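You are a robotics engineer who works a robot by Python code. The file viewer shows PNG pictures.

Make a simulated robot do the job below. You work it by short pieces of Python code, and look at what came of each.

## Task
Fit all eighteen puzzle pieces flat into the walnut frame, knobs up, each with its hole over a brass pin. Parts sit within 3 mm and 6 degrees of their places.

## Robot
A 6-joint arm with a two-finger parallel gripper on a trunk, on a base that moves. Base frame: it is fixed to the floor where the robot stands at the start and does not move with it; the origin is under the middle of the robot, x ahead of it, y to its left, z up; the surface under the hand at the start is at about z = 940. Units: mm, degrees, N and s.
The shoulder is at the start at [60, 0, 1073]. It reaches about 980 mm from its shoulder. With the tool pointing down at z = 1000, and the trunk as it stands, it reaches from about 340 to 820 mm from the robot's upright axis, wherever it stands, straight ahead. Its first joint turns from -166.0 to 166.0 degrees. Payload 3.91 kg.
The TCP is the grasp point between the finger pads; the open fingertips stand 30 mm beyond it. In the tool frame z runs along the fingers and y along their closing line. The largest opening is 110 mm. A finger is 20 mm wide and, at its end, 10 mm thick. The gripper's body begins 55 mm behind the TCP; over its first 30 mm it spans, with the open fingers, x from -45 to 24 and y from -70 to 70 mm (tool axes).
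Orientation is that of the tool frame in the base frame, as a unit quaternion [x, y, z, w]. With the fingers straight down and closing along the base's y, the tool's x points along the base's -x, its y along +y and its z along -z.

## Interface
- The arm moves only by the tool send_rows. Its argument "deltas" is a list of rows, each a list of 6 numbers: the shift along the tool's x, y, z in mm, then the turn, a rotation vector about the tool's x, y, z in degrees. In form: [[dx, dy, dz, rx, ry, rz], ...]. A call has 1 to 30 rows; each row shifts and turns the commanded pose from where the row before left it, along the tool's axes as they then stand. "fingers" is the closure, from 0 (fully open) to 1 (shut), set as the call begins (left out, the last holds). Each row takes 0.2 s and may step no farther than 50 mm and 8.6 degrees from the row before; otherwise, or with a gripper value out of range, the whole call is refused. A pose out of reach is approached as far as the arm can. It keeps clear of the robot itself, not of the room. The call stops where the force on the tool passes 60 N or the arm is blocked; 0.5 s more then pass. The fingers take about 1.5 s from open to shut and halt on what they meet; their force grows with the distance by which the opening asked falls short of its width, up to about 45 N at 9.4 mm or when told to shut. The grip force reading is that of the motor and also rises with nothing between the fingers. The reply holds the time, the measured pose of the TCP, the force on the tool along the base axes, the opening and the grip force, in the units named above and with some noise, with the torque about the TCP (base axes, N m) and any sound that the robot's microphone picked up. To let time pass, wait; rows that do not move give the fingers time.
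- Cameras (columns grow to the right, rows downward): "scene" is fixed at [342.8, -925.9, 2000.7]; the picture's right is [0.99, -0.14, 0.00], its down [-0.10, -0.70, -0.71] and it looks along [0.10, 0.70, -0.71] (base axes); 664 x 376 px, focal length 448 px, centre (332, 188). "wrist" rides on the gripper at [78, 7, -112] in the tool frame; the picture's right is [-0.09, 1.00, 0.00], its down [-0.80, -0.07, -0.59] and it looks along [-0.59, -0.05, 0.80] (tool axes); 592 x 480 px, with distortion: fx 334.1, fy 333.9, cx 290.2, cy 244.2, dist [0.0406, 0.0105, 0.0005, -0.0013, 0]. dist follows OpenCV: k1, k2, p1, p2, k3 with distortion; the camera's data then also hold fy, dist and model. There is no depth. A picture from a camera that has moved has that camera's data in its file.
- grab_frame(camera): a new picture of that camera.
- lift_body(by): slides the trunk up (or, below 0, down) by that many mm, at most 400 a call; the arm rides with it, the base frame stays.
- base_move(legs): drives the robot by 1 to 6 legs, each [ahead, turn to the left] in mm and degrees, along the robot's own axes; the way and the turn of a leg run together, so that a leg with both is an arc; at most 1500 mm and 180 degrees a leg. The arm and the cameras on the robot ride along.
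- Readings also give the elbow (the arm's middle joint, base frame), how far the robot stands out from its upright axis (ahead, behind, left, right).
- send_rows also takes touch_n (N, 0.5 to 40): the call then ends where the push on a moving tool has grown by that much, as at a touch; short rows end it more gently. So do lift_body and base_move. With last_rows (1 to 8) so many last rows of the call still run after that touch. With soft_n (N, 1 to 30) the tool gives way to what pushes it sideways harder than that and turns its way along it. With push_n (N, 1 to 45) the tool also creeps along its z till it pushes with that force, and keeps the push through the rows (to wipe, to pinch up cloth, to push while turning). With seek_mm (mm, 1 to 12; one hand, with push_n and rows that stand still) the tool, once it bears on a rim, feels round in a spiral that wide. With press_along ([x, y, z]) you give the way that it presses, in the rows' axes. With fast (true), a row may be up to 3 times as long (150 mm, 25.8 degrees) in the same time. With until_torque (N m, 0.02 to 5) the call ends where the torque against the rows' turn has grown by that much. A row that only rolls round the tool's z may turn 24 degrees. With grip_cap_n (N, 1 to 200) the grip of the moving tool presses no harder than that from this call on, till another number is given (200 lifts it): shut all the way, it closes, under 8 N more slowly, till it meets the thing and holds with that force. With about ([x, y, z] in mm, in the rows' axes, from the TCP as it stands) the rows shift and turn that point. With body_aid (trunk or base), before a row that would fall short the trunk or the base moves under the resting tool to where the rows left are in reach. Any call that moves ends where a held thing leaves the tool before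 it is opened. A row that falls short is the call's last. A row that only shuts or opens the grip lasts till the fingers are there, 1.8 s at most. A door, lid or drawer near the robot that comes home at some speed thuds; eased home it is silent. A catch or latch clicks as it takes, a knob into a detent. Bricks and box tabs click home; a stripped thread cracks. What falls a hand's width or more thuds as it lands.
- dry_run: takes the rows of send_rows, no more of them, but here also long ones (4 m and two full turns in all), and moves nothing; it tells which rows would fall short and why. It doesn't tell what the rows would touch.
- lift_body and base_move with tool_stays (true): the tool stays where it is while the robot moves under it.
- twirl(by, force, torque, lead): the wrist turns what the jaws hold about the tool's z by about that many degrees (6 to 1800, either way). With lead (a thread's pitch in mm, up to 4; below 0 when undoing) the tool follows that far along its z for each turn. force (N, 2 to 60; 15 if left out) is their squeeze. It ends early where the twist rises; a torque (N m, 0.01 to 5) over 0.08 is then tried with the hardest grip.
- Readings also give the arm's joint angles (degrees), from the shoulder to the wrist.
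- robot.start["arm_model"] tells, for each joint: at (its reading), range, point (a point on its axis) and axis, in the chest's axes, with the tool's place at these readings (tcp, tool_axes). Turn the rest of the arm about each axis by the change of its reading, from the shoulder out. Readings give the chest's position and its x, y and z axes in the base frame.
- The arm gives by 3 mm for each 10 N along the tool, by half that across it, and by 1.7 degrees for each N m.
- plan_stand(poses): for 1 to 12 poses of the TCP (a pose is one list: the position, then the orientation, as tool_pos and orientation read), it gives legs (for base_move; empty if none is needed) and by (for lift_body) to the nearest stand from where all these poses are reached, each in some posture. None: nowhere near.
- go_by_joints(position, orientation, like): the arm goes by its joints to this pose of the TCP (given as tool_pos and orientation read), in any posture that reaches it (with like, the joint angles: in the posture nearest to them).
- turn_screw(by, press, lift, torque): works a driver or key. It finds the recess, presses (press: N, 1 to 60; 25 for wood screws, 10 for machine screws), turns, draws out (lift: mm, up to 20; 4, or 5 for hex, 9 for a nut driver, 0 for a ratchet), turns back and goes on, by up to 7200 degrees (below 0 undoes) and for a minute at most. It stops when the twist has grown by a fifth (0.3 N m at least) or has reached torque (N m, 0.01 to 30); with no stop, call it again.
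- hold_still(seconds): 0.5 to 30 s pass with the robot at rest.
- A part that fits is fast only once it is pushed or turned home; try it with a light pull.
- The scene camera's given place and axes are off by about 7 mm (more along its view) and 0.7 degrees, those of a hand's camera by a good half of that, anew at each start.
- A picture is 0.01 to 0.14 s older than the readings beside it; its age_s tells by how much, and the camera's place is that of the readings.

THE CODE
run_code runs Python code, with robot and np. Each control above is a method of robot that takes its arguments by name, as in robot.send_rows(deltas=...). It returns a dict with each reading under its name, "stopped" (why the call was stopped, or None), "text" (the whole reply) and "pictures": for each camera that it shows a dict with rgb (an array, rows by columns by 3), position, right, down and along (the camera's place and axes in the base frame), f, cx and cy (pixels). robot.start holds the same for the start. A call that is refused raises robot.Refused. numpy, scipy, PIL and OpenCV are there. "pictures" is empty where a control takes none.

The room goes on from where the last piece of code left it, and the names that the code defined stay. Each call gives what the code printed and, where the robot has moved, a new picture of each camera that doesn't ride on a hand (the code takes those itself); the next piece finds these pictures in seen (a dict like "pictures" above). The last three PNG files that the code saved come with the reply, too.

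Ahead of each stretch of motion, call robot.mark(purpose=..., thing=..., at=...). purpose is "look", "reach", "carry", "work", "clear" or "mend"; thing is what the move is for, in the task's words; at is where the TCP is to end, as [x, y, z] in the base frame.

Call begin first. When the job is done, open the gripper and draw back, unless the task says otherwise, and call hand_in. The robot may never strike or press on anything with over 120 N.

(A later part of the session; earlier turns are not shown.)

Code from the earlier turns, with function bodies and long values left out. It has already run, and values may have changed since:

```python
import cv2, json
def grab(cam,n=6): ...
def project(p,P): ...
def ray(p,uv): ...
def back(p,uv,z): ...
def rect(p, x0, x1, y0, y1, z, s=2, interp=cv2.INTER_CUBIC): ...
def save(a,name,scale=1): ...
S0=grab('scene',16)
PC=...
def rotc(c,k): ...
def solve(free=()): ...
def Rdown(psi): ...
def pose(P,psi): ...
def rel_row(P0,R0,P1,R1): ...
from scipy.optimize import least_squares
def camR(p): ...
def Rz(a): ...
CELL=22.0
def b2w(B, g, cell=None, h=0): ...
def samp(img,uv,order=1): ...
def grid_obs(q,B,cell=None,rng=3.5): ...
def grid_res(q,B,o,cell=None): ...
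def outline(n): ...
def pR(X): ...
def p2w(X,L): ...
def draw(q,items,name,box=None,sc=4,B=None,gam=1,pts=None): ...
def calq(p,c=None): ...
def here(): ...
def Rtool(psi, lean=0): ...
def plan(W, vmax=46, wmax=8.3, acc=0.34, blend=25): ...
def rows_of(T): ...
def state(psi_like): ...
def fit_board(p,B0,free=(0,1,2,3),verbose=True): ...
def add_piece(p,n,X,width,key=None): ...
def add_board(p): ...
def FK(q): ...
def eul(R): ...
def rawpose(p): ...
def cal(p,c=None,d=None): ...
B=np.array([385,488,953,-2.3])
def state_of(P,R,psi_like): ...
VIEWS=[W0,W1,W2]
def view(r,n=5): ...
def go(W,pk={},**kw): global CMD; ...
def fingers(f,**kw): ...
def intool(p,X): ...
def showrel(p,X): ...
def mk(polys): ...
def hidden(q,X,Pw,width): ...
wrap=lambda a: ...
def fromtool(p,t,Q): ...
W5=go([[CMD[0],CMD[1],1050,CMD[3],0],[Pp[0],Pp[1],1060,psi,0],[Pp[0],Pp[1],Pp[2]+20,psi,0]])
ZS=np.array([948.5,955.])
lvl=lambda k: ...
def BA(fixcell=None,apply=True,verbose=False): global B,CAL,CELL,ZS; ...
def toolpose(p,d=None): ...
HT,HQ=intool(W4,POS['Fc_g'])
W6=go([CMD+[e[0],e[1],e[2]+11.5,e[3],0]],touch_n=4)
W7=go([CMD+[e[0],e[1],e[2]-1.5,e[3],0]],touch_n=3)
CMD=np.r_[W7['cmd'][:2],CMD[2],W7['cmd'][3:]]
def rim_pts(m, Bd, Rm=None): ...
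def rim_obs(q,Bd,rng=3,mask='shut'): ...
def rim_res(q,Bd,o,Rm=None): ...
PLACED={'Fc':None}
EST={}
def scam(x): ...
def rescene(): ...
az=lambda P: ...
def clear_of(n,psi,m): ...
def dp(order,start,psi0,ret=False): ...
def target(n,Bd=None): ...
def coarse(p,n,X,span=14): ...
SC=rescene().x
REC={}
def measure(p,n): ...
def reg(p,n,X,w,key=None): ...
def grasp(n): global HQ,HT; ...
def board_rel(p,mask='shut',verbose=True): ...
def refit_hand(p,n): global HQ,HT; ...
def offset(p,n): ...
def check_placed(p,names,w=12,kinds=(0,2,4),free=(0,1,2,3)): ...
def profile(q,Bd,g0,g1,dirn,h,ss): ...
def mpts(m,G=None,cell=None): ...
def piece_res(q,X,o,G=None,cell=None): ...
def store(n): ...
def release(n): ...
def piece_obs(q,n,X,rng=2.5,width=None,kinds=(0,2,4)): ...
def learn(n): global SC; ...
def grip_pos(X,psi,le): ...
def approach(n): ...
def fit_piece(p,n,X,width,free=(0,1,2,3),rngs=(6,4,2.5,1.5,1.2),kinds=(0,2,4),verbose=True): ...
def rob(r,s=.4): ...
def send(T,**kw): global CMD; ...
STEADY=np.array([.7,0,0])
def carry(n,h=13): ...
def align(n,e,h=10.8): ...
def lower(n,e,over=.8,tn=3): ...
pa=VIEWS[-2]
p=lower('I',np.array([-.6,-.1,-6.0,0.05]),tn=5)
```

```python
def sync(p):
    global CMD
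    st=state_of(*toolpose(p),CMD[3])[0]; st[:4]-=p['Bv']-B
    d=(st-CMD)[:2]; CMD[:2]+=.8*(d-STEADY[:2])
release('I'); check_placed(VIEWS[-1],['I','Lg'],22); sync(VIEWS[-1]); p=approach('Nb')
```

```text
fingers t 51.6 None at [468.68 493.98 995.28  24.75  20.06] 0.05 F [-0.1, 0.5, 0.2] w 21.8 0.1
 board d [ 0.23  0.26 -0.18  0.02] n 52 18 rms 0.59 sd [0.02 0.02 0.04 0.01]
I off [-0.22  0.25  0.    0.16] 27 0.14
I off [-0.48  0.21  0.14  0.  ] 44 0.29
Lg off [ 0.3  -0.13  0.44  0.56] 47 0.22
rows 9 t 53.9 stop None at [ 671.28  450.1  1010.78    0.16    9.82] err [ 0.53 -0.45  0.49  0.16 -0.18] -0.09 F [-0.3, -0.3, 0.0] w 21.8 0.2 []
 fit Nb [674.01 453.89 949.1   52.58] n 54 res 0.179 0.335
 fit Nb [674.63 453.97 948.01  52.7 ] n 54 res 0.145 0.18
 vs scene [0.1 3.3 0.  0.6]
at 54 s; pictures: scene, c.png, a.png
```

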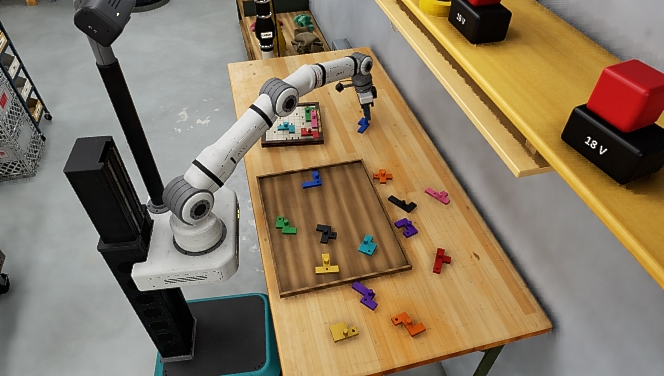

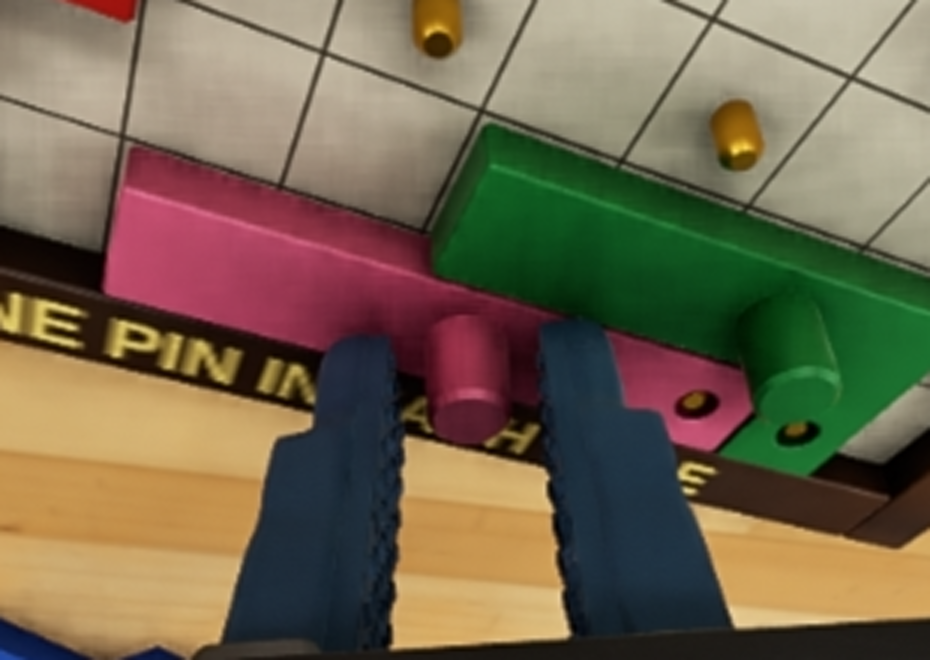

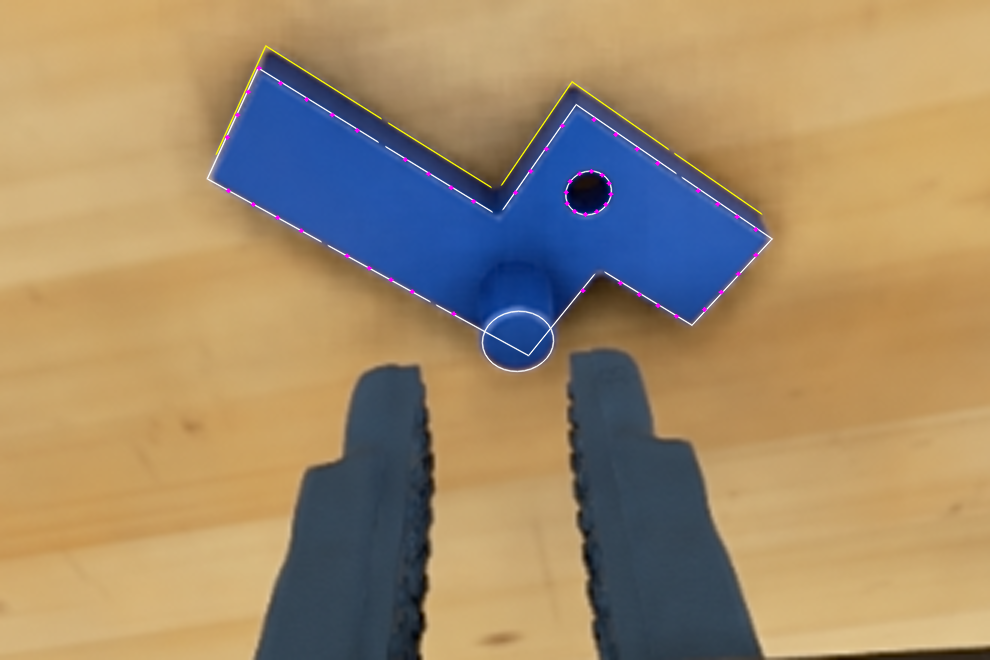

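```python
grasp('Nb'); learn('Nb'); p=carry('Nb'); store('Nb'); check_placed(p,['Fc','Zr','Lg','I'],free=(0,1,3));
```

```text
rows 4 t 55.1 stop None at [672.31 453.83 983.69   0.23   9.91] err [ 1.49 -0.07  0.4   0.23 -0.09] -0.08 F [0.3, 0.2, -0.1] w 21.8 0.1 []
   in tool [ 3.48 -0.34 34.5 ] [52.51  9.91  0.08]
fingers t 56.3 None at [671.72 453.16 983.24   0.2    9.88] -0.06 F [0.4, 0.5, 1.3] w 11.7 25.8
 fit Nb [674.21 453.2  949.1   52.62] n 50 res 0.255 0.328
   in tool [ 3.4   0.07 34.07] [52.41  9.88  0.06]
 fit Nb [674.65 453.21 948.41  52.68] n 50 res 0.186 0.238
rows 23 t 61.1 stop  at [ 341.47  498.98 1009.42  125.04   10.11] err [-0.34  0.16 -0.73 -0.2   0.11] F [1.3, -0.2, -0.1] M [-0.02, 0.0, -0.03] w 11.7 []
 in-hand refit [ 0.4   0.03 -0.52  0.01] this picture alone [ 0.06  0.03 -0.03] 50 0.11
 board d [-0.16 -0.06 -0.36  0.05] n 97 21 rms 0.6 sd [0.01 0.01 0.02 0.01]
 offset to place [  1.24  -0.57 -12.11   0.23] tilt [0.06 0.32]
Fc off [ 0.   -0.13  0.    0.17] 34 0.25
numpy/_core/fromnumeric.py:3860: RuntimeWarning: Mean of empty slice.
  return _methods._mean(a, axis=axis, dtype=dtype,
numpy/_core/_methods.py:144: RuntimeWarning: invalid value encountered in scalar divide
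  ret = ret.dtype.type(ret / rcount)
Zr off [0. 0. 0. 0.] 0 nan
Lg off [ 0.27  0.4   0.   -0.19] 20 0.1
I off [0. 0. 0. 0.] 0 nan
at 61 s; pictures: scene, a.png
```

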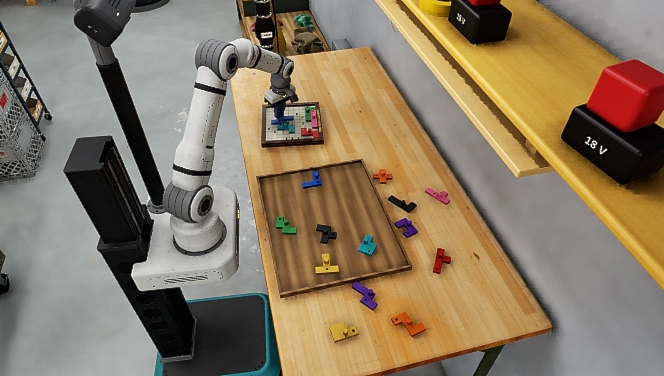

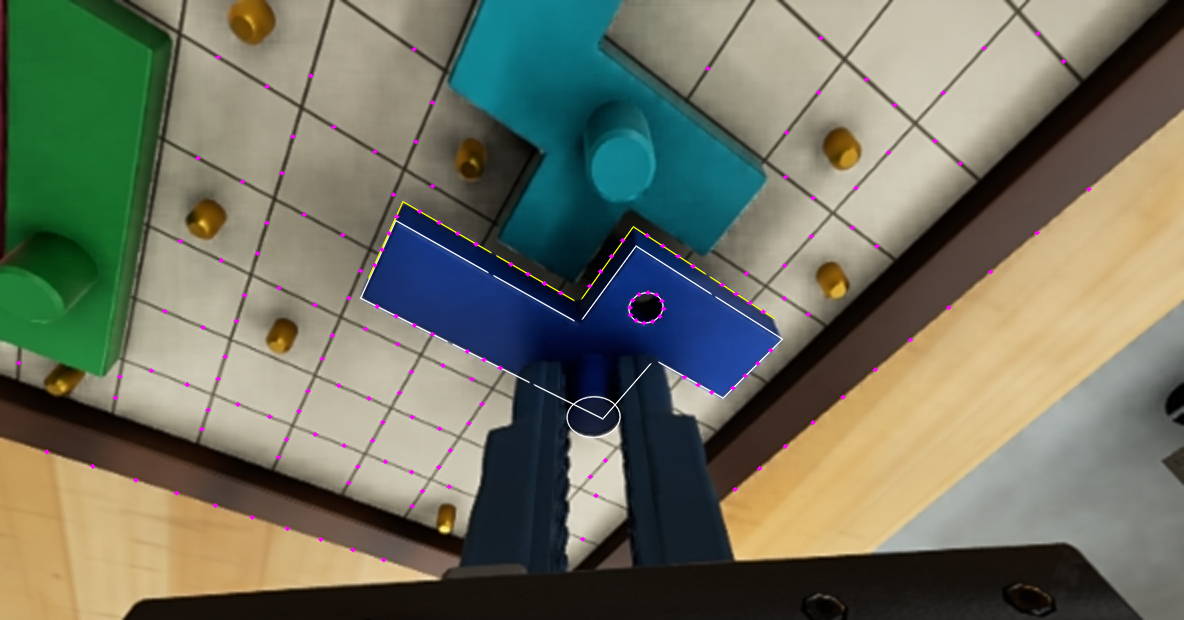

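```python
import warnings; warnings.filterwarnings('ignore')
def worst(n,e):
    T=target(n); V=np.array([Rz(T[3])@np.r_[np.array(c)*CELL,0] for c in PC[n][1]]); a=np.radians(e[3])
    return np.hypot(e[0]-a*V[:,1],e[1]+a*V[:,0]).max()
def insert(n,p,SH=np.zeros(4),tn=5):
    e=p['e']+SH
    for k in range(2):
        if worst(n,e)>(.55 if k==0 else .7): p=align(n,e*[.85,.85,1,.85],h=11.3-.5*k); e=p['e']+SH
    return lower(n,e*[.75,.75,1,.75],tn=tn)
p=insert('Nb',p)
```

```text
rows 1 t 61.4 stop  at [ 342.11  499.15 1009.13  125.43    9.78] err [-0.75  0.82 -0.22 -0.   -0.22] F [0.5, -0.4, -1.3] M [0.03, -0.01, 0.01] w 11.7 []
 board d [-0.23  0.05 -0.19 -0.03] n 94 21 rms 0.6 sd [0.01 0.01 0.02 0.01]
 offset to place [  0.28  -0.52 -11.64  -0.23] tilt [-0.03 -0.13]
rows 1 t 62.1 stop  at [ 343.31  497.56 1007.93  125.44    9.78] err [ 0.21 -0.33 -0.57  0.2  -0.22] F [1.2, -0.2, -0.3] M [-0.01, 0.0, -0.01] w 11.7 []
 board d [ 0.08 -0.   -0.37 -0.06] n 98 20 rms 0.61 sd [0.01 0.01 0.02 0.01]
 offset to place [ -0.61   1.04 -10.62  -0.28] tilt [-0.02 -0.14]
rows 5 t 63.5 stop  at [343.56 498.22 997.36 124.95   9.82] err [ 0.91 -0.45  0.27 -0.08 -0.18] F [-1.8, 0.4, -0.1] M [0.03, 0.06, -0.03] w 11.7 []
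 in-hand refit [ 0.4   0.03 -0.55 -0.1 ] this picture alone [ 0.06  0.03 -0.17] 37 0.19
 board d [ 0.29 -0.03 -0.14  0.01] n 95 18 rms 0.64 sd [0.01 0.01 0.02 0.01]
 offset to place [-0.62  0.3   0.21  0.39] tilt [-0.03 -0.06]
at 64 s; pictures: scene, b.png
```

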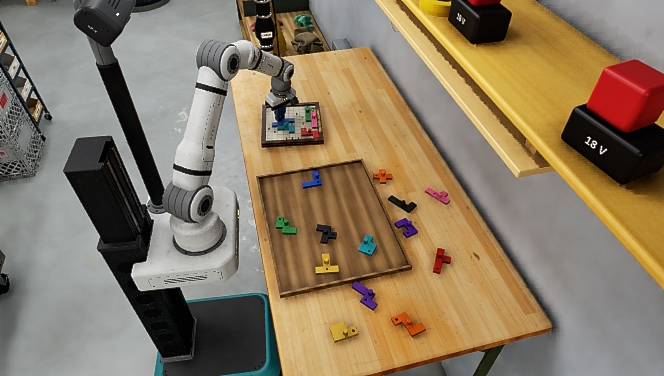

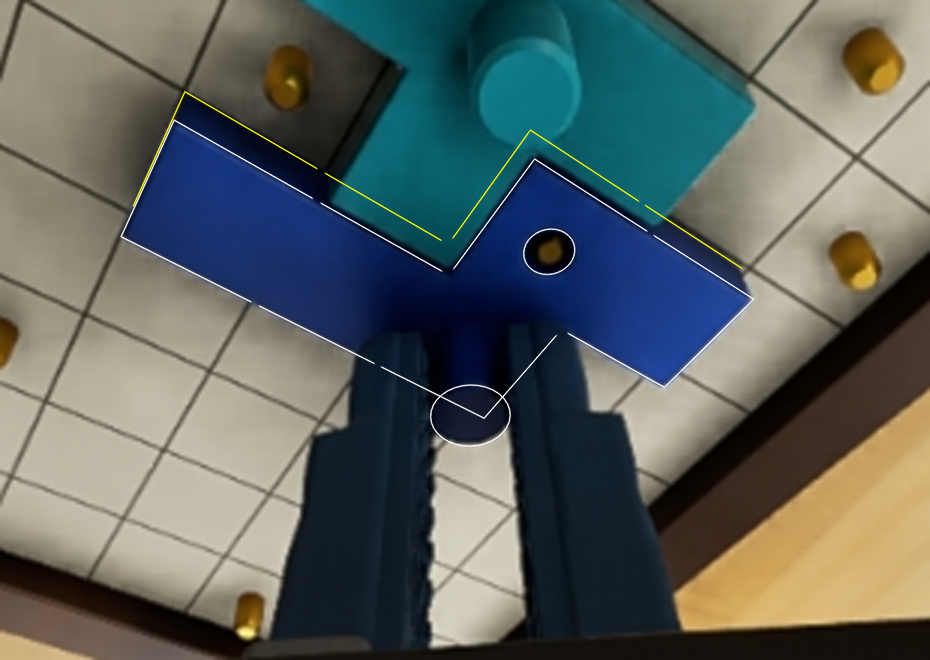

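```python
JI=[0,1,3,4,5,6]
def IK(P,R,q0):
    q0=np.array(q0,float)
    def f(x):
        q=q0.copy();q[JI]=x;a,b=FK(q);return np.r_[a+[0,0,-.45]-P,(b*R.inv()).as_rotvec(degrees=True)*5]
    return least_squares(f,q0[JI]).x
def truepose(p):
    o=p['go']; r=least_squares(lambda d:np.r_[rob(grid_res(cal(p,None,d),B,o),.2)/.1,d/[1,1,1,.1,.1,.1]],np.zeros(6)); return toolpose(p,r.x)
for v in VIEWS:
    if 'cmd' not in v: continue
    if v in () : pass
    isb=any(v is w for w in(W5,W6,W7)) or 'Bv' in v
    if isb and 'go' not in v: board_rel(v,verbose=False)
    P,R=truepose(v) if isb else toolpose(v); q0=v['rd']['joint angles']
    qc=IK(v['cmd'][:3],Rtool(*v['cmd'][3:]),q0); qa=IK(P,R,q0)
    fr=v.get('from'); dq=qc-IK(fr[:3],Rtool(*fr[3:]),q0) if fr is not None and np.linalg.norm((fr-v['cmd'])[:3])<40 else np.full(6,np.nan)
    print('B' if isb else ' ',v['rd']['clock'],'S' if v['rd']['stopped'] else ' ',(P-v['cmd'][:3]).round(2),'qerr',(qa-qc).round(2),'dq',dq.round(2),'read-true',(np.array(q0)[JI]-qa).round(2))
```

```text
3.3   [ 0.76 -1.39 -0.39] qerr [ 0.18 -0.02  0.1  -0.09 -0.09  0.15] dq [nan nan nan nan nan nan] read-true [ 0.    0.01 -0.03 -0.01 -0.06 -0.02]
  4.8   [ 0.14  0.64 -2.16] qerr [-0.03  0.34 -0.06  0.07 -0.12 -0.05] dq [nan nan nan nan nan nan] read-true [-0.01 -0.01  0.08  0.03 -0.04  0.  ]
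  6.4   [ 0.7  -0.34  1.55] qerr [ 0.11 -0.08 -0.2   0.04  0.4  -0.04] dq [ 0.3   2.37  1.32  0.   -3.69 -0.3 ] read-true [-0.01  0.04  0.02  0.06 -0.09 -0.03]
  7.3   [0.86 0.64 0.25] qerr [ 0.02  0.15 -0.28  0.05  0.27 -0.01] dq [-0.    0.33  0.15  0.   -0.47 -0.  ] read-true [ 0.03 -0.    0.02  0.05 -0.07 -0.04]
B 10.5   [ 0.22 -0.55  0.21] qerr [ 0.02 -0.1   0.14 -0.12 -0.14 -0.19] dq [nan nan nan nan nan nan] read-true [-0.   -0.03  0.05  0.02 -0.11 -0.02]
B 11.4   [ 0.64 -0.85 -0.11] qerr [ 0.07 -0.06  0.12 -0.1  -0.11 -0.13] dq [-0.1   0.8   0.29  0.   -1.09  0.46] read-true [-0.06 -0.08  0.08  0.   -0.05  0.05]
B 12.8 S [ 0.78 -0.59 -0.29] qerr [ 0.08 -0.02  0.09 -0.08 -0.15  0.  ] dq [-0.05  0.96  0.65  0.   -1.6  -0.09] read-true [-0.01 -0.07  0.06 -0.02 -0.11  0.01]
  16.1   [ 0.7   0.14 -0.58] qerr [ 0.09  0.19 -0.08  0.1  -0.06 -0.39] dq [nan nan nan nan nan nan] read-true [-0.02  0.05 -0.04 -0.   -0.07  0.02]
  17.2   [ 0.61  0.31 -1.53] qerr [-0.01  0.34 -0.04 -0.03 -0.23 -0.21] dq [-0.02  3.51  1.66  0.   -5.17  0.02] read-true [ 0.   -0.   -0.04  0.03 -0.03  0.02]
B 21.1   [ 0.7  -0.15 -1.04] qerr [ 0.1   0.17 -0.11  0.12  0.05 -0.11] dq [nan nan nan nan nan nan] read-true [ 0.04 -0.01  0.06  0.08 -0.07  0.05]
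B 22.9 S [0.79 0.01 0.49] qerr [ 0.08  0.08 -0.23  0.07  0.25  0.  ] dq [-0.05  1.    0.78  0.   -1.78  0.14] read-true [ 0.01 -0.02  0.1   0.03 -0.09 -0.1 ]
  26.3   [1.26 0.35 0.25] qerr [-0.09  0.08 -0.17 -0.21 -0.03  0.31] dq [nan nan nan nan nan nan] read-true [ 0.01 -0.04 -0.01  0.01 -0.03 -0.02]
  27.4   [ 1.11  0.05 -0.66] qerr [-0.08  0.15 -0.11 -0.3  -0.13  0.37] dq [-0.13  2.05  1.63  0.   -3.68  0.13] read-true [ 0.02 -0.06  0.1  -0.   -0.06 -0.01]
B 32.2   [0.32 0.92 0.85] qerr [-0.    0.16 -0.44  0.08  0.37  0.03] dq [nan nan nan nan nan nan] read-true [-0.   -0.09  0.27 -0.08 -0.17  0.06]
B 33.9 S [0.64 0.42 5.65] qerr [ 0.05 -0.13 -0.67  0.11  0.91  0.04] dq [ 0.03  0.67  1.3   0.   -1.98 -0.16] read-true [ 0.01 -0.08  0.2  -0.11 -0.14  0.01]
B 34.9   [0.83 0.74 1.68] qerr [ 0.05  0.13 -0.51  0.1   0.46  0.06] dq [-0.05  0.33  0.1   0.   -0.43  0.05] read-true [-0.03 -0.07  0.15 -0.1  -0.16  0.05]
B 36.1 S [0.98 0.97 2.95] qerr [ 0.03  0.08 -0.64  0.05  0.6   0.03] dq [-0.    0.03  0.17  0.   -0.19  0.07] read-true [-0.01 -0.06  0.21 -0.05 -0.2  -0.  ]
  40.2   [-0.35 -1.5   1.22] qerr [ 0.1  -0.34  0.51 -0.   -0.23 -0.06] dq [nan nan nan nan nan nan] read-true [ 0.02 -0.08  0.18 -0.04 -0.18  0.03]
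  41.3   [ 0.45 -1.38 -0.39] qerr [ 0.11 -0.02  0.11  0.02 -0.14 -0.02] dq [ 0.21  0.35  3.39 -0.4  -3.68  0.8 ] read-true [-0.    0.05 -0.01 -0.06 -0.1  -0.01]
B 46.3   [ 0.63 -2.03 -0.47] qerr [ 0.22 -0.21  0.48  0.14 -0.54 -0.27] dq [nan nan nan nan nan nan] read-true [ 0.03  0.02  0.05 -0.13 -0.02  0.06]
B 46.9   [ 0.85 -1.6  -0.42] qerr [ 0.21 -0.13  0.33  0.16 -0.42 -0.36] dq [-0.09  0.38 -0.33 -0.09 -0.01  0.24] read-true [ 0.03 -0.04  0.03 -0.06 -0.03  0.01]
B 48.4 S [ 0.92 -1.59  7.45] qerr [ 0.2  -0.64 -0.19  0.56  0.75 -0.98] dq [-0.    0.81  0.62 -0.52 -1.37  0.69] read-true [-0.06  0.05  0.04 -0.13 -0.03  0.04]
B 49.7 S [ 0.97 -1.2   6.78] qerr [ 0.22 -0.62 -0.08  0.59  0.4  -0.94] dq [ 0.03  0.52  0.48 -0.35 -0.96  0.41] read-true [ 0.   -0.04  0.09 -0.04 -0.08  0.09]
B 50.8   [ 0.93 -0.93  1.17] qerr [ 0.15 -0.17  0.12  0.11 -0.15 -0.33] dq [-0.04  0.44  0.42 -0.31 -0.83  0.37] read-true [ 0.    0.06 -0.01 -0.04  0.03 -0.03]
  53.9   [ 0.53 -0.45  0.49] qerr [ 0.07  0.2  -0.48  0.1   0.46 -0.31] dq [nan nan nan nan nan nan] read-true [ 0.   -0.07  0.2   0.02 -0.12 -0.01]
  55.1   [ 1.49 -0.07  0.4 ] qerr [ 0.08  0.37 -0.8   0.06  0.52 -0.39] dq [-0.2   1.45  1.32 -0.15 -2.73  0.55] read-true [-0.01 -0.09  0.2   0.   -0.16  0.03]
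B 61.1   [-0.16  0.24 -0.36] qerr [ 0.03  0.08 -0.06  0.2   0.08  0.12] dq [nan nan nan nan nan nan] read-true [ 0.    0.    0.06 -0.03 -0.01 -0.06]
B 61.4   [-0.49  0.73 -0.  ] qerr [-0.16  0.01 -0.04 -0.28 -0.08  0.29] dq [ 0.12  0.09 -0.02  0.03 -0.02 -0.35] read-true [-0.03 -0.02  0.06  0.01 -0.03  0.01]
B 62.1   [ 0.11 -0.38 -0.2 ] qerr [-0.06 -0.05  0.09 -0.3  -0.12 -0.05] dq [ 0.04  0.02  0.12  0.01 -0.16  0.13] read-true [ 0.03  0.02  0.01  0.02 -0.02  0.03]
B 63.5   [ 0.67 -0.42  0.44] qerr [ 0.02 -0.04 -0.02 -0.21  0.04  0.19] dq [-0.09  0.87  0.52  0.23 -1.41 -0.07] read-true [ 0.04  0.04  0.    0.01 -0.07 -0.04]
at 64 s; pictures: none, as the robot has not moved
```

```python
def seated_offset(p,n):
    # as offset(), but with the piece's face at seat height along the line of sight
    e=p['e'].copy(); Xh=fromtool(p,HT,HQ); d=Xh[:3]-calq(p)['position']; e[:2]-=.6*d[:2]/d[2]*np.clip(e[2],-.5,.5); return e
def nudge(n,e,dz=0):
    d=np.array([e[0],e[1],dz,e[3],0]); p=send([CMD+d*.5,CMD+d]); offset(p,n); REC[n]['seat']=p; return p
check_placed(p,['Fc'],free=(0,1,3))
p=nudge('Nb',np.array([-.8,.3,0,.4]),.2); check_placed(p,['Fc','Nb'],free=(0,1,3));
```

```text
Fc off [-0.07 -0.1   0.    0.01] 36 0.19
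rows 2 t 64.1 stop  at [343.15 498.11 997.44 125.39   9.83] err [ 1.3  -0.86  0.15 -0.04 -0.17] F [-0.2, 0.2, -0.1] M [-0.01, -0.02, 0.05] w 11.7 []
 board d [ 0.04 -0.18 -0.06 -0.  ] n 97 18 rms 0.66 sd [0.01 0.01 0.02 0.01]
 offset to place [-0.44  0.28  0.21 -0.06] tilt [-0.02 -0.06]
Fc off [-0.05 -0.05  0.    0.15] 36 0.17
Nb off [ 0.44 -0.36  0.    0.03] 50 0.08
at 64 s; pictures: scene
```

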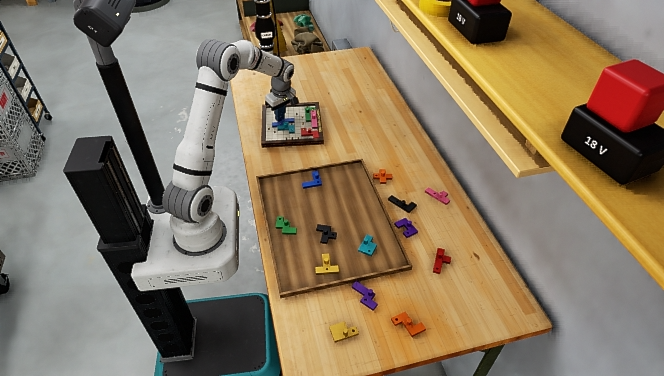

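```python
release('Nb'); sync(VIEWS[-1]); p=approach('V')
```

```text
fingers t 64.7 None at [342.81 498.55 997.24 125.48   9.83] -0.1 F [-0.2, 0.0, -0.1] w 22.2 0.1
 board d [ 0.17  0.07 -0.01  0.04] n 100 16 rms 0.65 sd [0.01 0.01 0.02 0.01]
Nb off [ 0.04 -0.18  0.    0.02] 27 0.13
rows 12 t 67.5 stop None at [ 448.91  167.77 1016.01  125.23   -0.08] err [ 1.45  0.9   0.85  0.23 -0.08] 0.03 F [0.6, -0.5, -0.7] w 22.2 0.1 []
 fit V [447.87 165.72 954.66   6.74] n 45 res 0.166 0.145
 fit V [448.   165.62 955.08   6.76] n 45 res 0.139 0.154
 vs scene [ 0.4 -1.1  0.  -0.9]
at 68 s; pictures: scene, c.png, a.png
```

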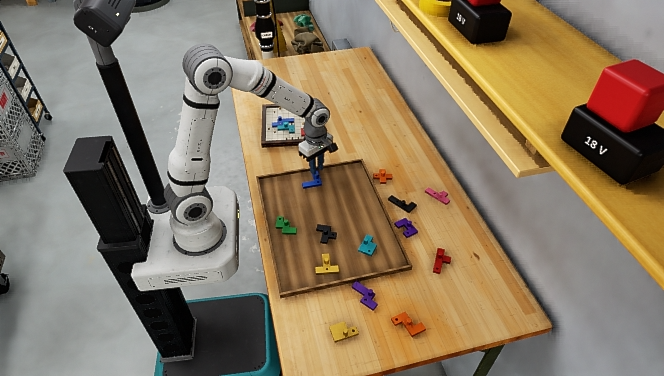

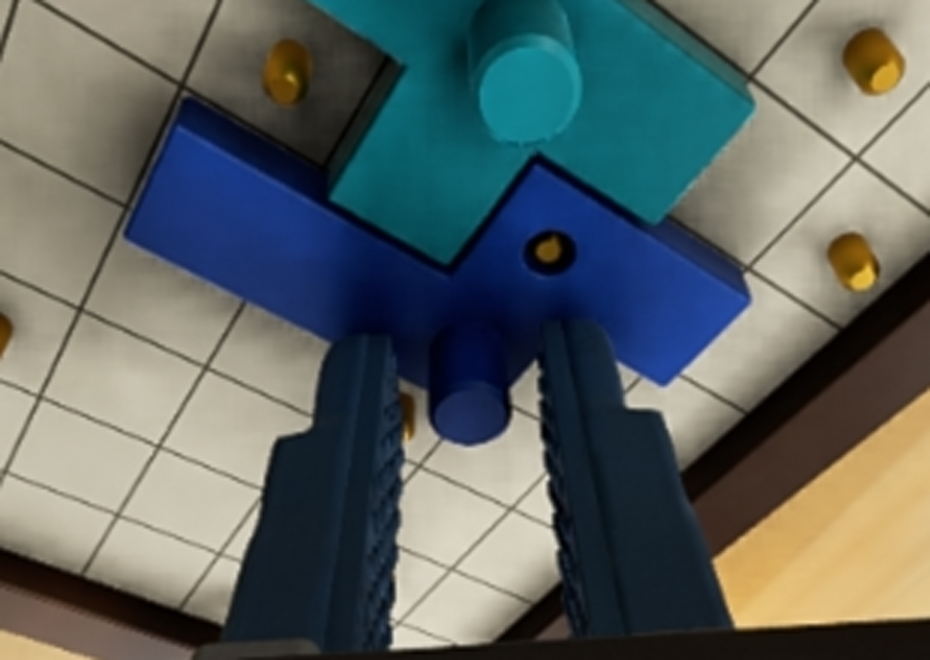

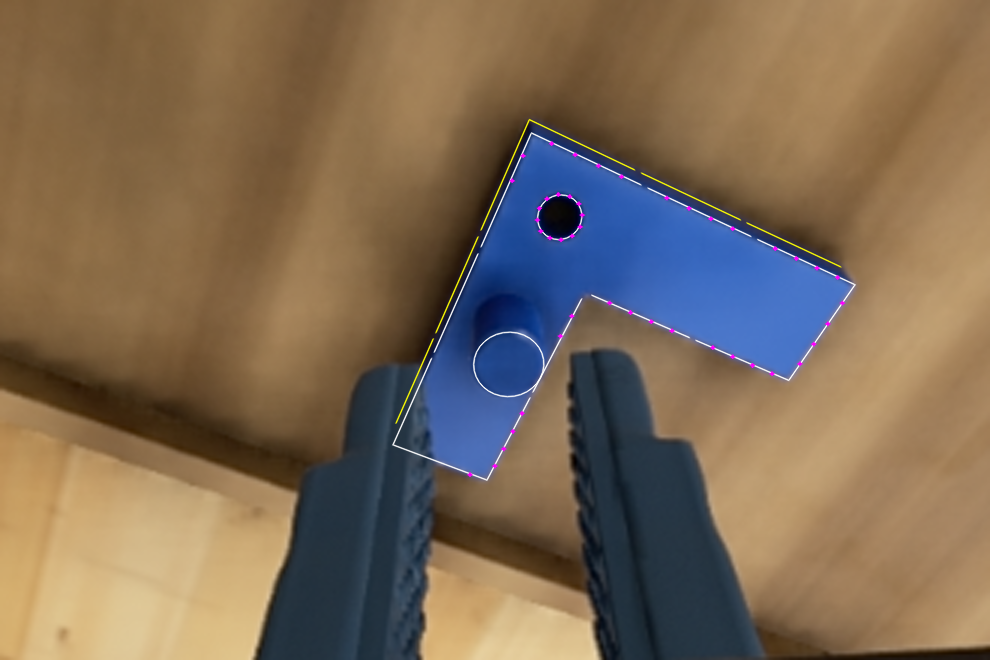

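```python
def check_placed(p,names,w=12,kinds=(0,2,4),free=(0,1,3)):
    X=o=None
    for n in names:
        T=target(n,p['Bv']); X,o=fit_piece(p,n,T,w,free=free,rngs=(2.5,1.8,1.5),kinds=kinds,verbose=False)
        if len(o)>11: print(' ',n,'off',(X-T).round(2),len(o),np.median(abs(piece_res(calq(p),X,o))).round(2))
    return X,o
def wait(n,s=.6):
    r=robot.hold_still(seconds=s); p=view(r); print('wait t',r['clock'],'F',r['force']); offset(p,n); return p
grasp('V'); learn('V'); p=carry('V'); store('V'); check_placed(p,['Fc','Zr','Nb']); p=wait('V')
```

```text
rows 4 t 68.7 stop None at [448.22 165.97 988.68 125.22  -0.17] err [ 0.35  0.25  0.52  0.22 -0.17] 0.1 F [0.5, 0.4, -1.2] w 22.2 0.0 []
   in tool [ 0.31  0.6  34.02] [-118.6    -0.17   -0.1 ]
fingers t 69.6 None at [448.89 166.21 988.4  125.22  -0.17] 0.06 F [-0.1, 0.3, 0.0] w 11.8 26.5
 fit V [448.93 166.14 954.66   6.48] n 42 res 0.132 0.204
   in tool [-0.03 -0.03 33.74] [-118.74   -0.17   -0.06]
 fit V [448.75 166.3  954.12   6.45] n 42 res 0.138 0.156
rows 20 t 73.9 stop  at [ 424.49  387.95 1010.64   26.78    0.09] err [0.41 1.14 0.88 0.38 0.09] F [0.4, 0.2, -0.2] M [-0.03, 0.0, 0.02] w 11.9 []
 in-hand refit [ 0.01  0.03 -0.1   0.04] this picture alone [0.05 0.   0.03] 43 0.17
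 board d [-0.13 -0.3   0.12  0.05] n 61 5 rms 0.49 sd [0.02 0.03 0.04 0.01]
 offset to place [  0.09  -1.25 -13.66  -0.37] tilt [-0.21 -0.4 ]
  Fc off [-0.29  0.    0.   -0.24] 56 0.16
  Zr off [0.45 0.4  0.   0.54] 21 0.1
  Nb off [-0.01 -0.17  0.    0.08] 35 0.1
wait t 74.5 F [-0.7, -0.4, -0.3]
 board d [-0.4  -0.47 -0.21  0.04] n 61 5 rms 0.5 sd [0.02 0.03 0.04 0.01]
 offset to place [  0.14  -0.99 -13.59  -0.38] tilt [-0.24 -0.37]
at 75 s; pictures: scene, a.png
```

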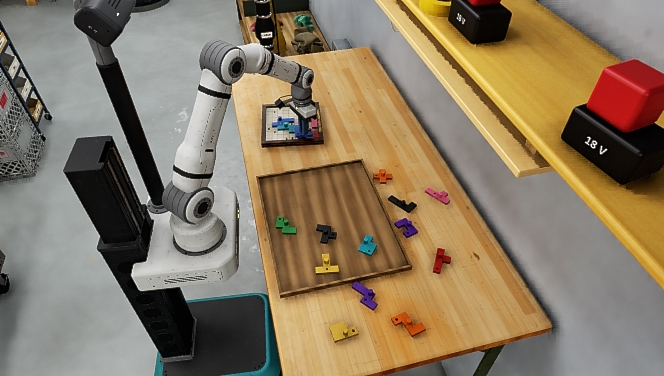

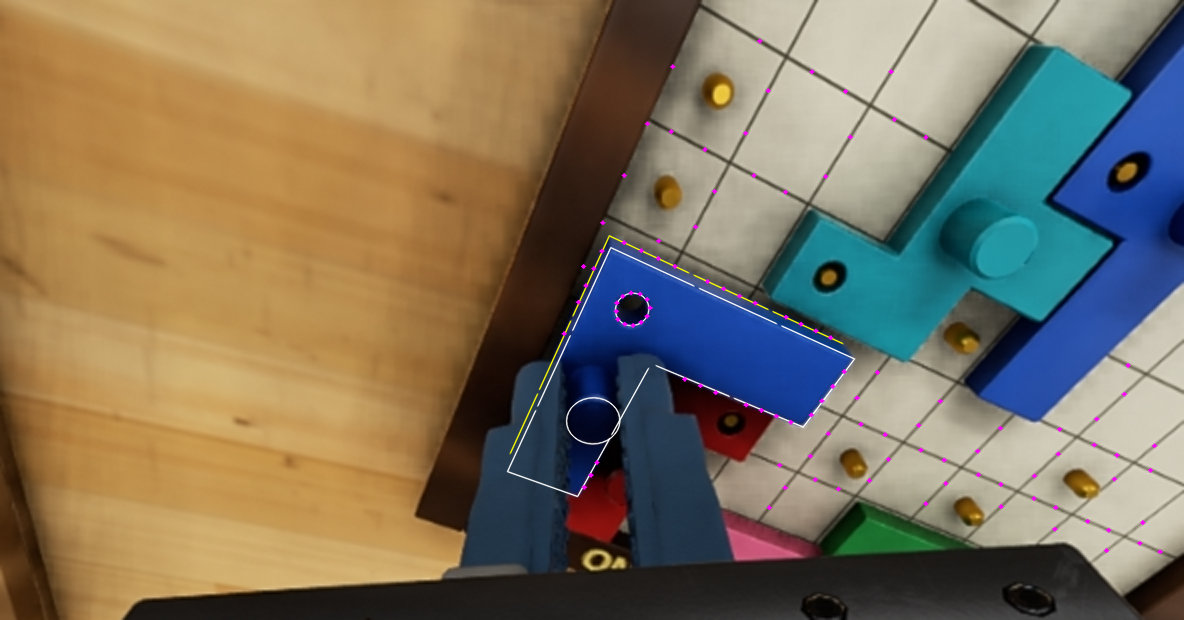

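```python
def lower(n,e,over=.9,tn=5):
    h=-e[2]; d=np.array([e[0],e[1],0,e[3],0]); Z=CMD[2]-h-over
    drop=np.clip(h-10.8,.4,3.5)
    T=[CMD+d+[0,0,-drop*.5,0,0],CMD+d+[0,0,-drop,0,0]] if h>10 else [CMD+d+[0,0,-.3,0,0]]
    A=T[-1]; k=max(1,int(np.ceil((A[2]-Z)/3.0)))
    p=send(T+[np.r_[A[:2],z,A[3:]] for z in np.linspace(A[2],Z,k+1)[1:]],touch_n=tn)
    e=offset(p,n); REC[n]['seat']=p
    Xh=fromtool(p,HT,HQ); X,o=fit_piece(p,n,Xh,12,free=(0,1,3),rngs=(2,1.4),kinds=(0,2,4),verbose=False); print(' moved in hand',(X-Xh)[[0,1,3]].round(2),len(o))
    draw(calq(p),[(n,Xh)],'b.png',box=[140,450,70,290],sc=3)
    return p
p=lower('V',p['e']*[.85,.85,1,.85])
```

```text
rows 6 t 76.2 stop  at [425.14 386.16 996.88  26.28   0.03] err [0.94 0.18 1.62 0.21 0.03] F [0.1, -0.9, 3.2] M [-0.03, 0.07, 0.03] w 11.9 []
 board d [ 0.33 -0.43  0.06  0.04] n 53 3 rms 0.54 sd [0.02 0.03 0.04 0.01]
 offset to place [-0.06  0.38  0.03  0.11] tilt [-0.14 -0.3 ]
 moved in hand [-0.    0.01 -0.15] 42
at 76 s; pictures: scene, b.png
```

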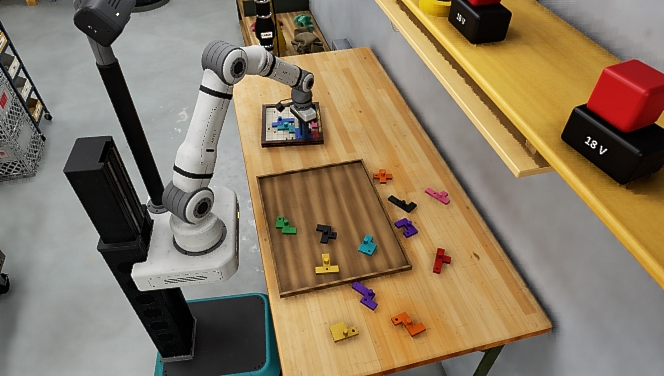

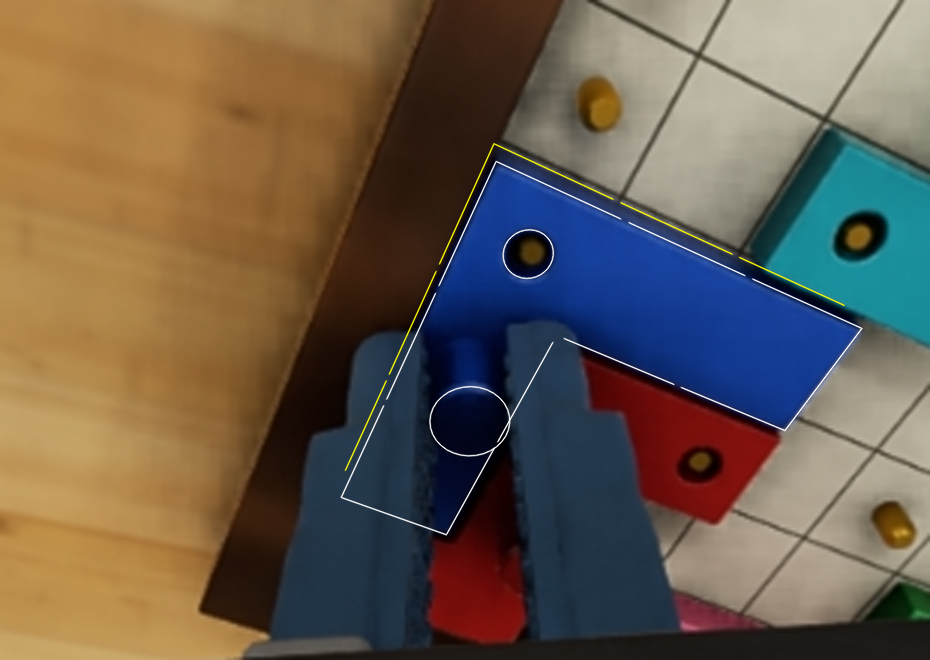

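```python
STEADY=np.array([.65,.35,0])
def measure(p,n):
    X=coarse(p,n,EST[n]); X,o=fit_piece(p,n,X,22,free=(0,1,3),rngs=(3,2,1.5),verbose=False); X2,o2=fit_piece(p,n,X,22,rngs=(1.5,))
    print(' vs scene',(X-EST[n]).round(1)); REC[n]=dict(hover=p,X=X)
    draw(calq(p),[(n,X)],'b.png',box=[130,460,60,280],sc=2,pts=o[:,5:7],gam=.75)
    assert len(o2)>22 and np.median(abs(piece_res(calq(p),X2,o2)))<.33 and abs(X2[2]-X[2])<2.5, 'check the fit'
def grasp(n):
    global HT,HQ
    R_=REC[n]; X=R_['X'].copy(); X[2]=ZS[lvl(n)]; X,o=fit_piece(R_['hover'],n,X,22,free=(0,1,3),rngs=(2.5,1.5),verbose=False)
    G=np.r_[grip_pos(X,CMD[3],CMD[4])-STEADY,CMD[3:]]
    W=[G] if np.linalg.norm((G-CMD)[:2])<3 else [G+[0,0,16,0,0],G]
    p=go(W,pk=dict(vmax=14,acc=.4,blend=6))
    X,o=fit_piece(p,n,X,22,free=(0,1,3),rngs=(3,2,1.5),verbose=False); showrel(p,X); R_['down']=p; R_['Xd']=X
    t,_=intool(p,X); assert abs(t[1])<2.5 and not p['rd']['stopped'] and p['rd']['force'][2]<4
    p=fingers(1.0); assert 10.5<p['rd']['grip_width']<13
    X,o=fit_piece(p,n,X,12,free=(0,1,3),rngs=(4,3,2,1.5)); showrel(p,X); Xf,_=fit_piece(p,n,X,12,rngs=(1.5,))
    R_.update(grip=p,Xg=X,og=o); HT,HQ=intool(p,X)
def fetch(n):
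    approach(n); grasp(n); learn(n); p=carry(n); store(n); check_placed(p,list(PLACED)); return p
release('V'); p=fetch('Zo')
```

```text
fingers t 77.0 None at [424.69 386.55 995.74  26.27   0.01] -0.22 F [0.1, -0.5, -0.9] w 21.9 0.1
 board d [-0.19 -0.06  0.26  0.03] n 49 3 rms 0.52 sd [0.02 0.03 0.05 0.01]
  V off [ 0.07 -0.45  0.   -0.27] 25 0.2
rows 22 t 81.9 stop None at [ 623.34 -399.21 1010.08   64.98   -0.13] err [ 0.69 -0.74  0.48 -0.02 -0.13] 0.02 F [0.3, 0.9, 0.5] w 21.9 0.0 []
 fit Zo [ 622.03 -398.88  948.86   18.51] n 34 res 0.107 0.24
 vs scene [-0.7 -0.6  0.   1.3]
rows 4 t 83.1 stop None at [ 623.22 -399.72  982.75   64.98   -0.23] err [ 1.87 -0.34  0.15 -0.02 -0.23] -0.05 F [0.0, 0.1, -0.5] w 21.9 0.0 []
   in tool [ 0.17  1.04 33.65] [-46.22  -0.23   0.05]
fingers t 84.1 None at [ 623.32 -399.69  982.41   65.02   -0.22] -0.0 F [-1.0, 0.0, 0.6] w 11.6 26.1
 fit Zo [ 623.08 -400.54  949.1    18.48] n 39 res 0.141 0.21
   in tool [ 0.74 -0.14 33.31] [-46.54  -0.22   0.  ]
 fit Zo [ 623.18 -399.96  948.15   18.63] n 39 res 0.133 0.205
rows 28 t 89.9 stop  at [ 448.28  453.07 1010.08   44.35   -0.07] err [-1.12  0.63  0.76  0.15 -0.07] F [0.0, 0.0, -1.7] M [0.01, 0.03, 0.02] w 11.6 []
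 in-hand refit [-0.02  0.11 -0.3  -0.14] this picture alone [-0.02 -0.   -0.03] 41 0.12
 board d [-0.39 -0.44 -0.77  0.06] n 63 11 rms 0.51 sd [0.02 0.04 0.05 0.02]
 offset to place [  1.32  -0.63 -14.23   0.05] tilt [-0.08 -0.29]
  Fc off [-0.39  0.08  0.   -0.29] 43 0.18
  Zr off [0.17 0.29 0.   0.05] 60 0.06
  Lg off [ 1.11 -0.03  0.   -0.99] 12 0.16
  Nb off [-0.09 -0.08  0.    0.03] 40 0.11
  V off [-0.01 -0.45  0.   -0.19] 40 0.24
at 90 s; pictures: scene, c.png, b.png, a.png
```

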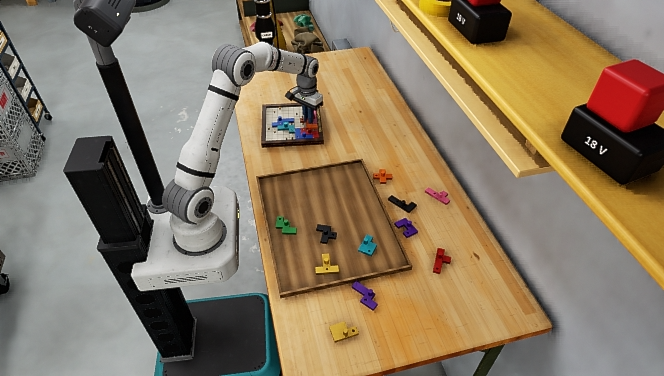

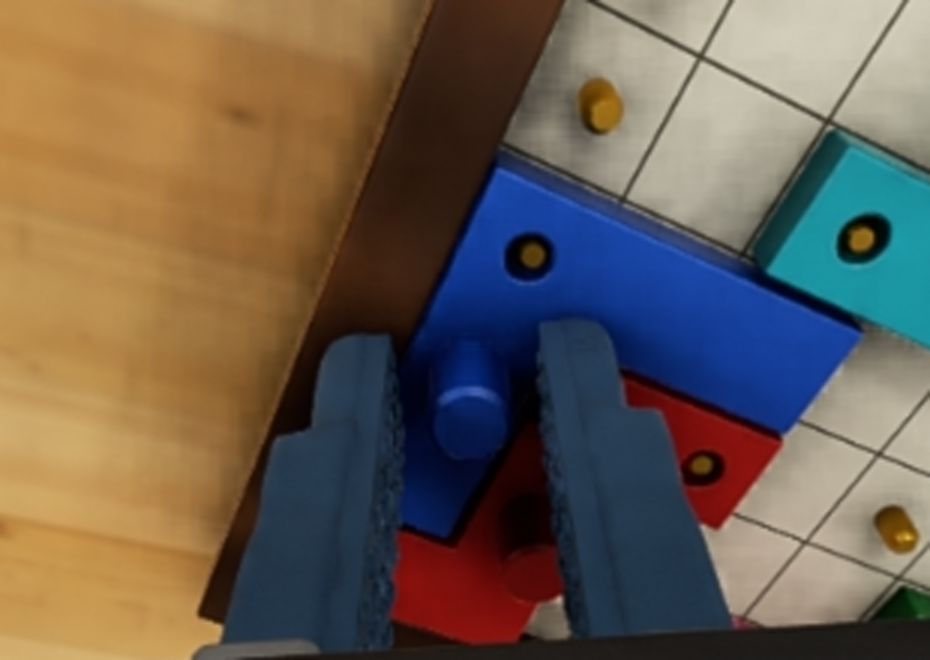

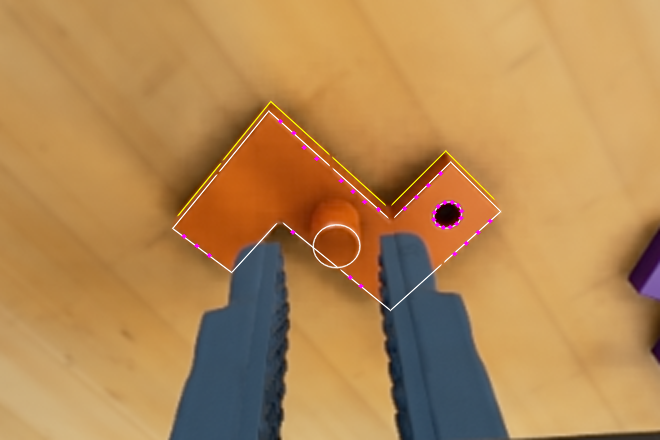

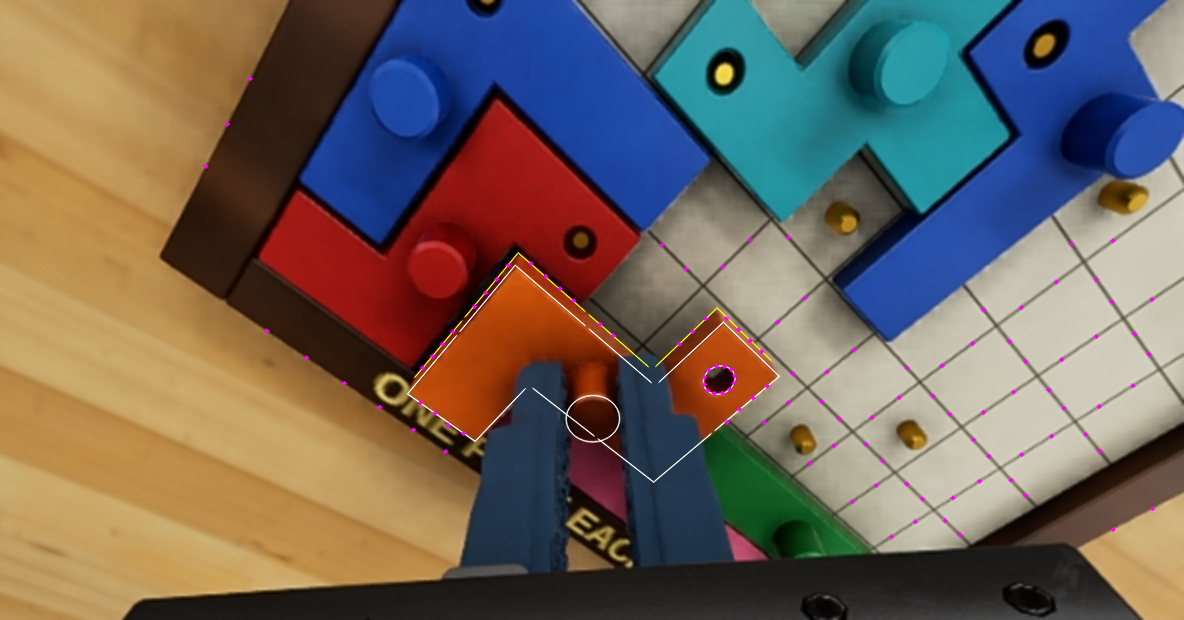

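```python
def gain(e,gt=.62,gr=.85):
    a=np.radians(az(CMD)); r=np.array([np.cos(a),np.sin(a)]); t=np.array([-r[1],r[0]])
    print(' radial/tangential',round(e[:2]@r,2),round(e[:2]@t,2))
    return np.r_[gr*(e[:2]@r)*r+gt*(e[:2]@t)*t,e[2],e[3]*.8]
p=lower('Zo',gain(p['e']+[0,.2,0,0]));
```

```text
radial/tangential 0.53 -1.28
rows 6 t 91.4 stop  at [450.58 452.99 996.85  44.32  -0.02] err [ 0.29  0.73  2.66  0.08 -0.02] F [-0.3, 0.5, 4.0] M [-0.03, 0.04, 0.01] w 11.6 []
 board d [ 0.5  -0.17 -0.19  0.02] n 54 10 rms 0.52 sd [0.02 0.04 0.04 0.02]
 offset to place [-0.11 -0.38 -0.42  0.03] tilt [-0.01 -0.28]
 moved in hand [-0.09 -0.03 -0.03] 39
at 91 s; pictures: scene, b.png
```

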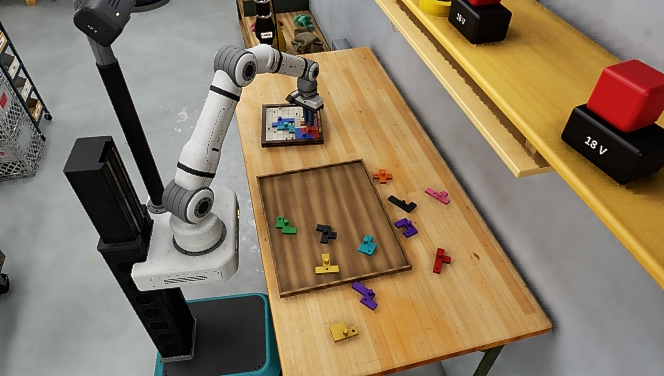

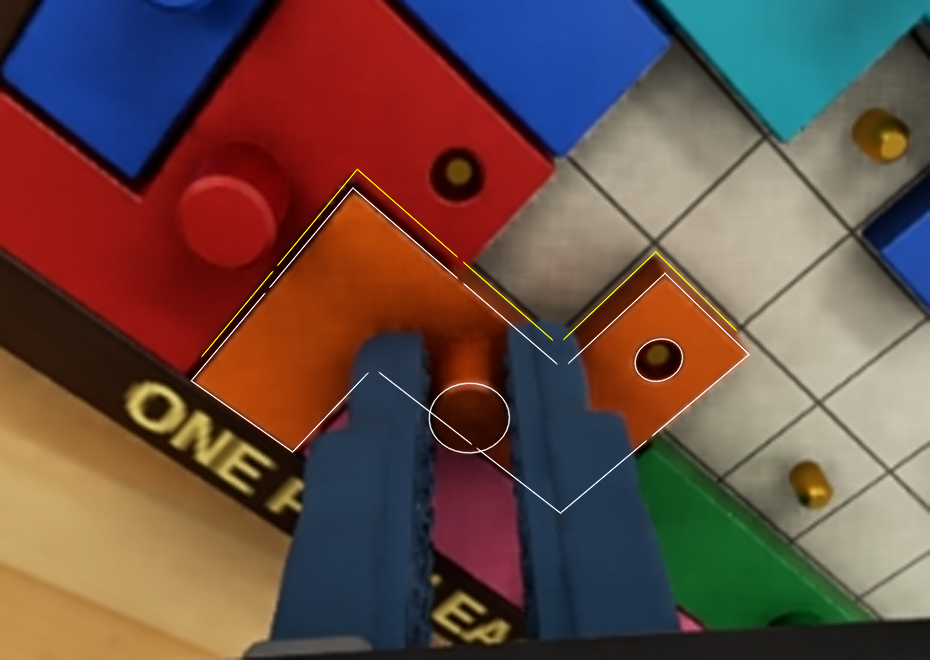

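```python
a=S0['rgb'].copy(); a=cv2.resize(a,None,fx=2,fy=2,interpolation=cv2.INTER_CUBIC); sq=scam(SC)
for n,psi,le in(('Yp',45,16),('I',-20,20),('Yr',-50,0)):
    G=grip_pos(EST[n],psi,le)
    for z in(G[2]+27,1050):
        Wp=np.r_[G[:2],z]+Rtool(psi,le).apply([0,0,-205]); uv=project(sq,Wp); rr=60*sq['f']/((Wp-sq['position'])@sq['along']); print(n,Wp.round(),np.linalg.norm(Wp-[60,0,1073]).round())
        cv2.circle(a,tuple((uv*2).astype(int).tolist()),int(rr*2),(255,0,0),1)
save(a,'a.png')
```

```text
Yp [ 798.  -15. 1208.] 750.0
Yp [ 798.  -15. 1247.] 758.0
I [ 756.  249. 1203.] 751.0
I [ 756.  249. 1243.] 758.0
Yr [ 766. -206. 1215.] 749.0
Yr [ 766. -206. 1255.] 757.0
at 91 s; pictures: a.png
```

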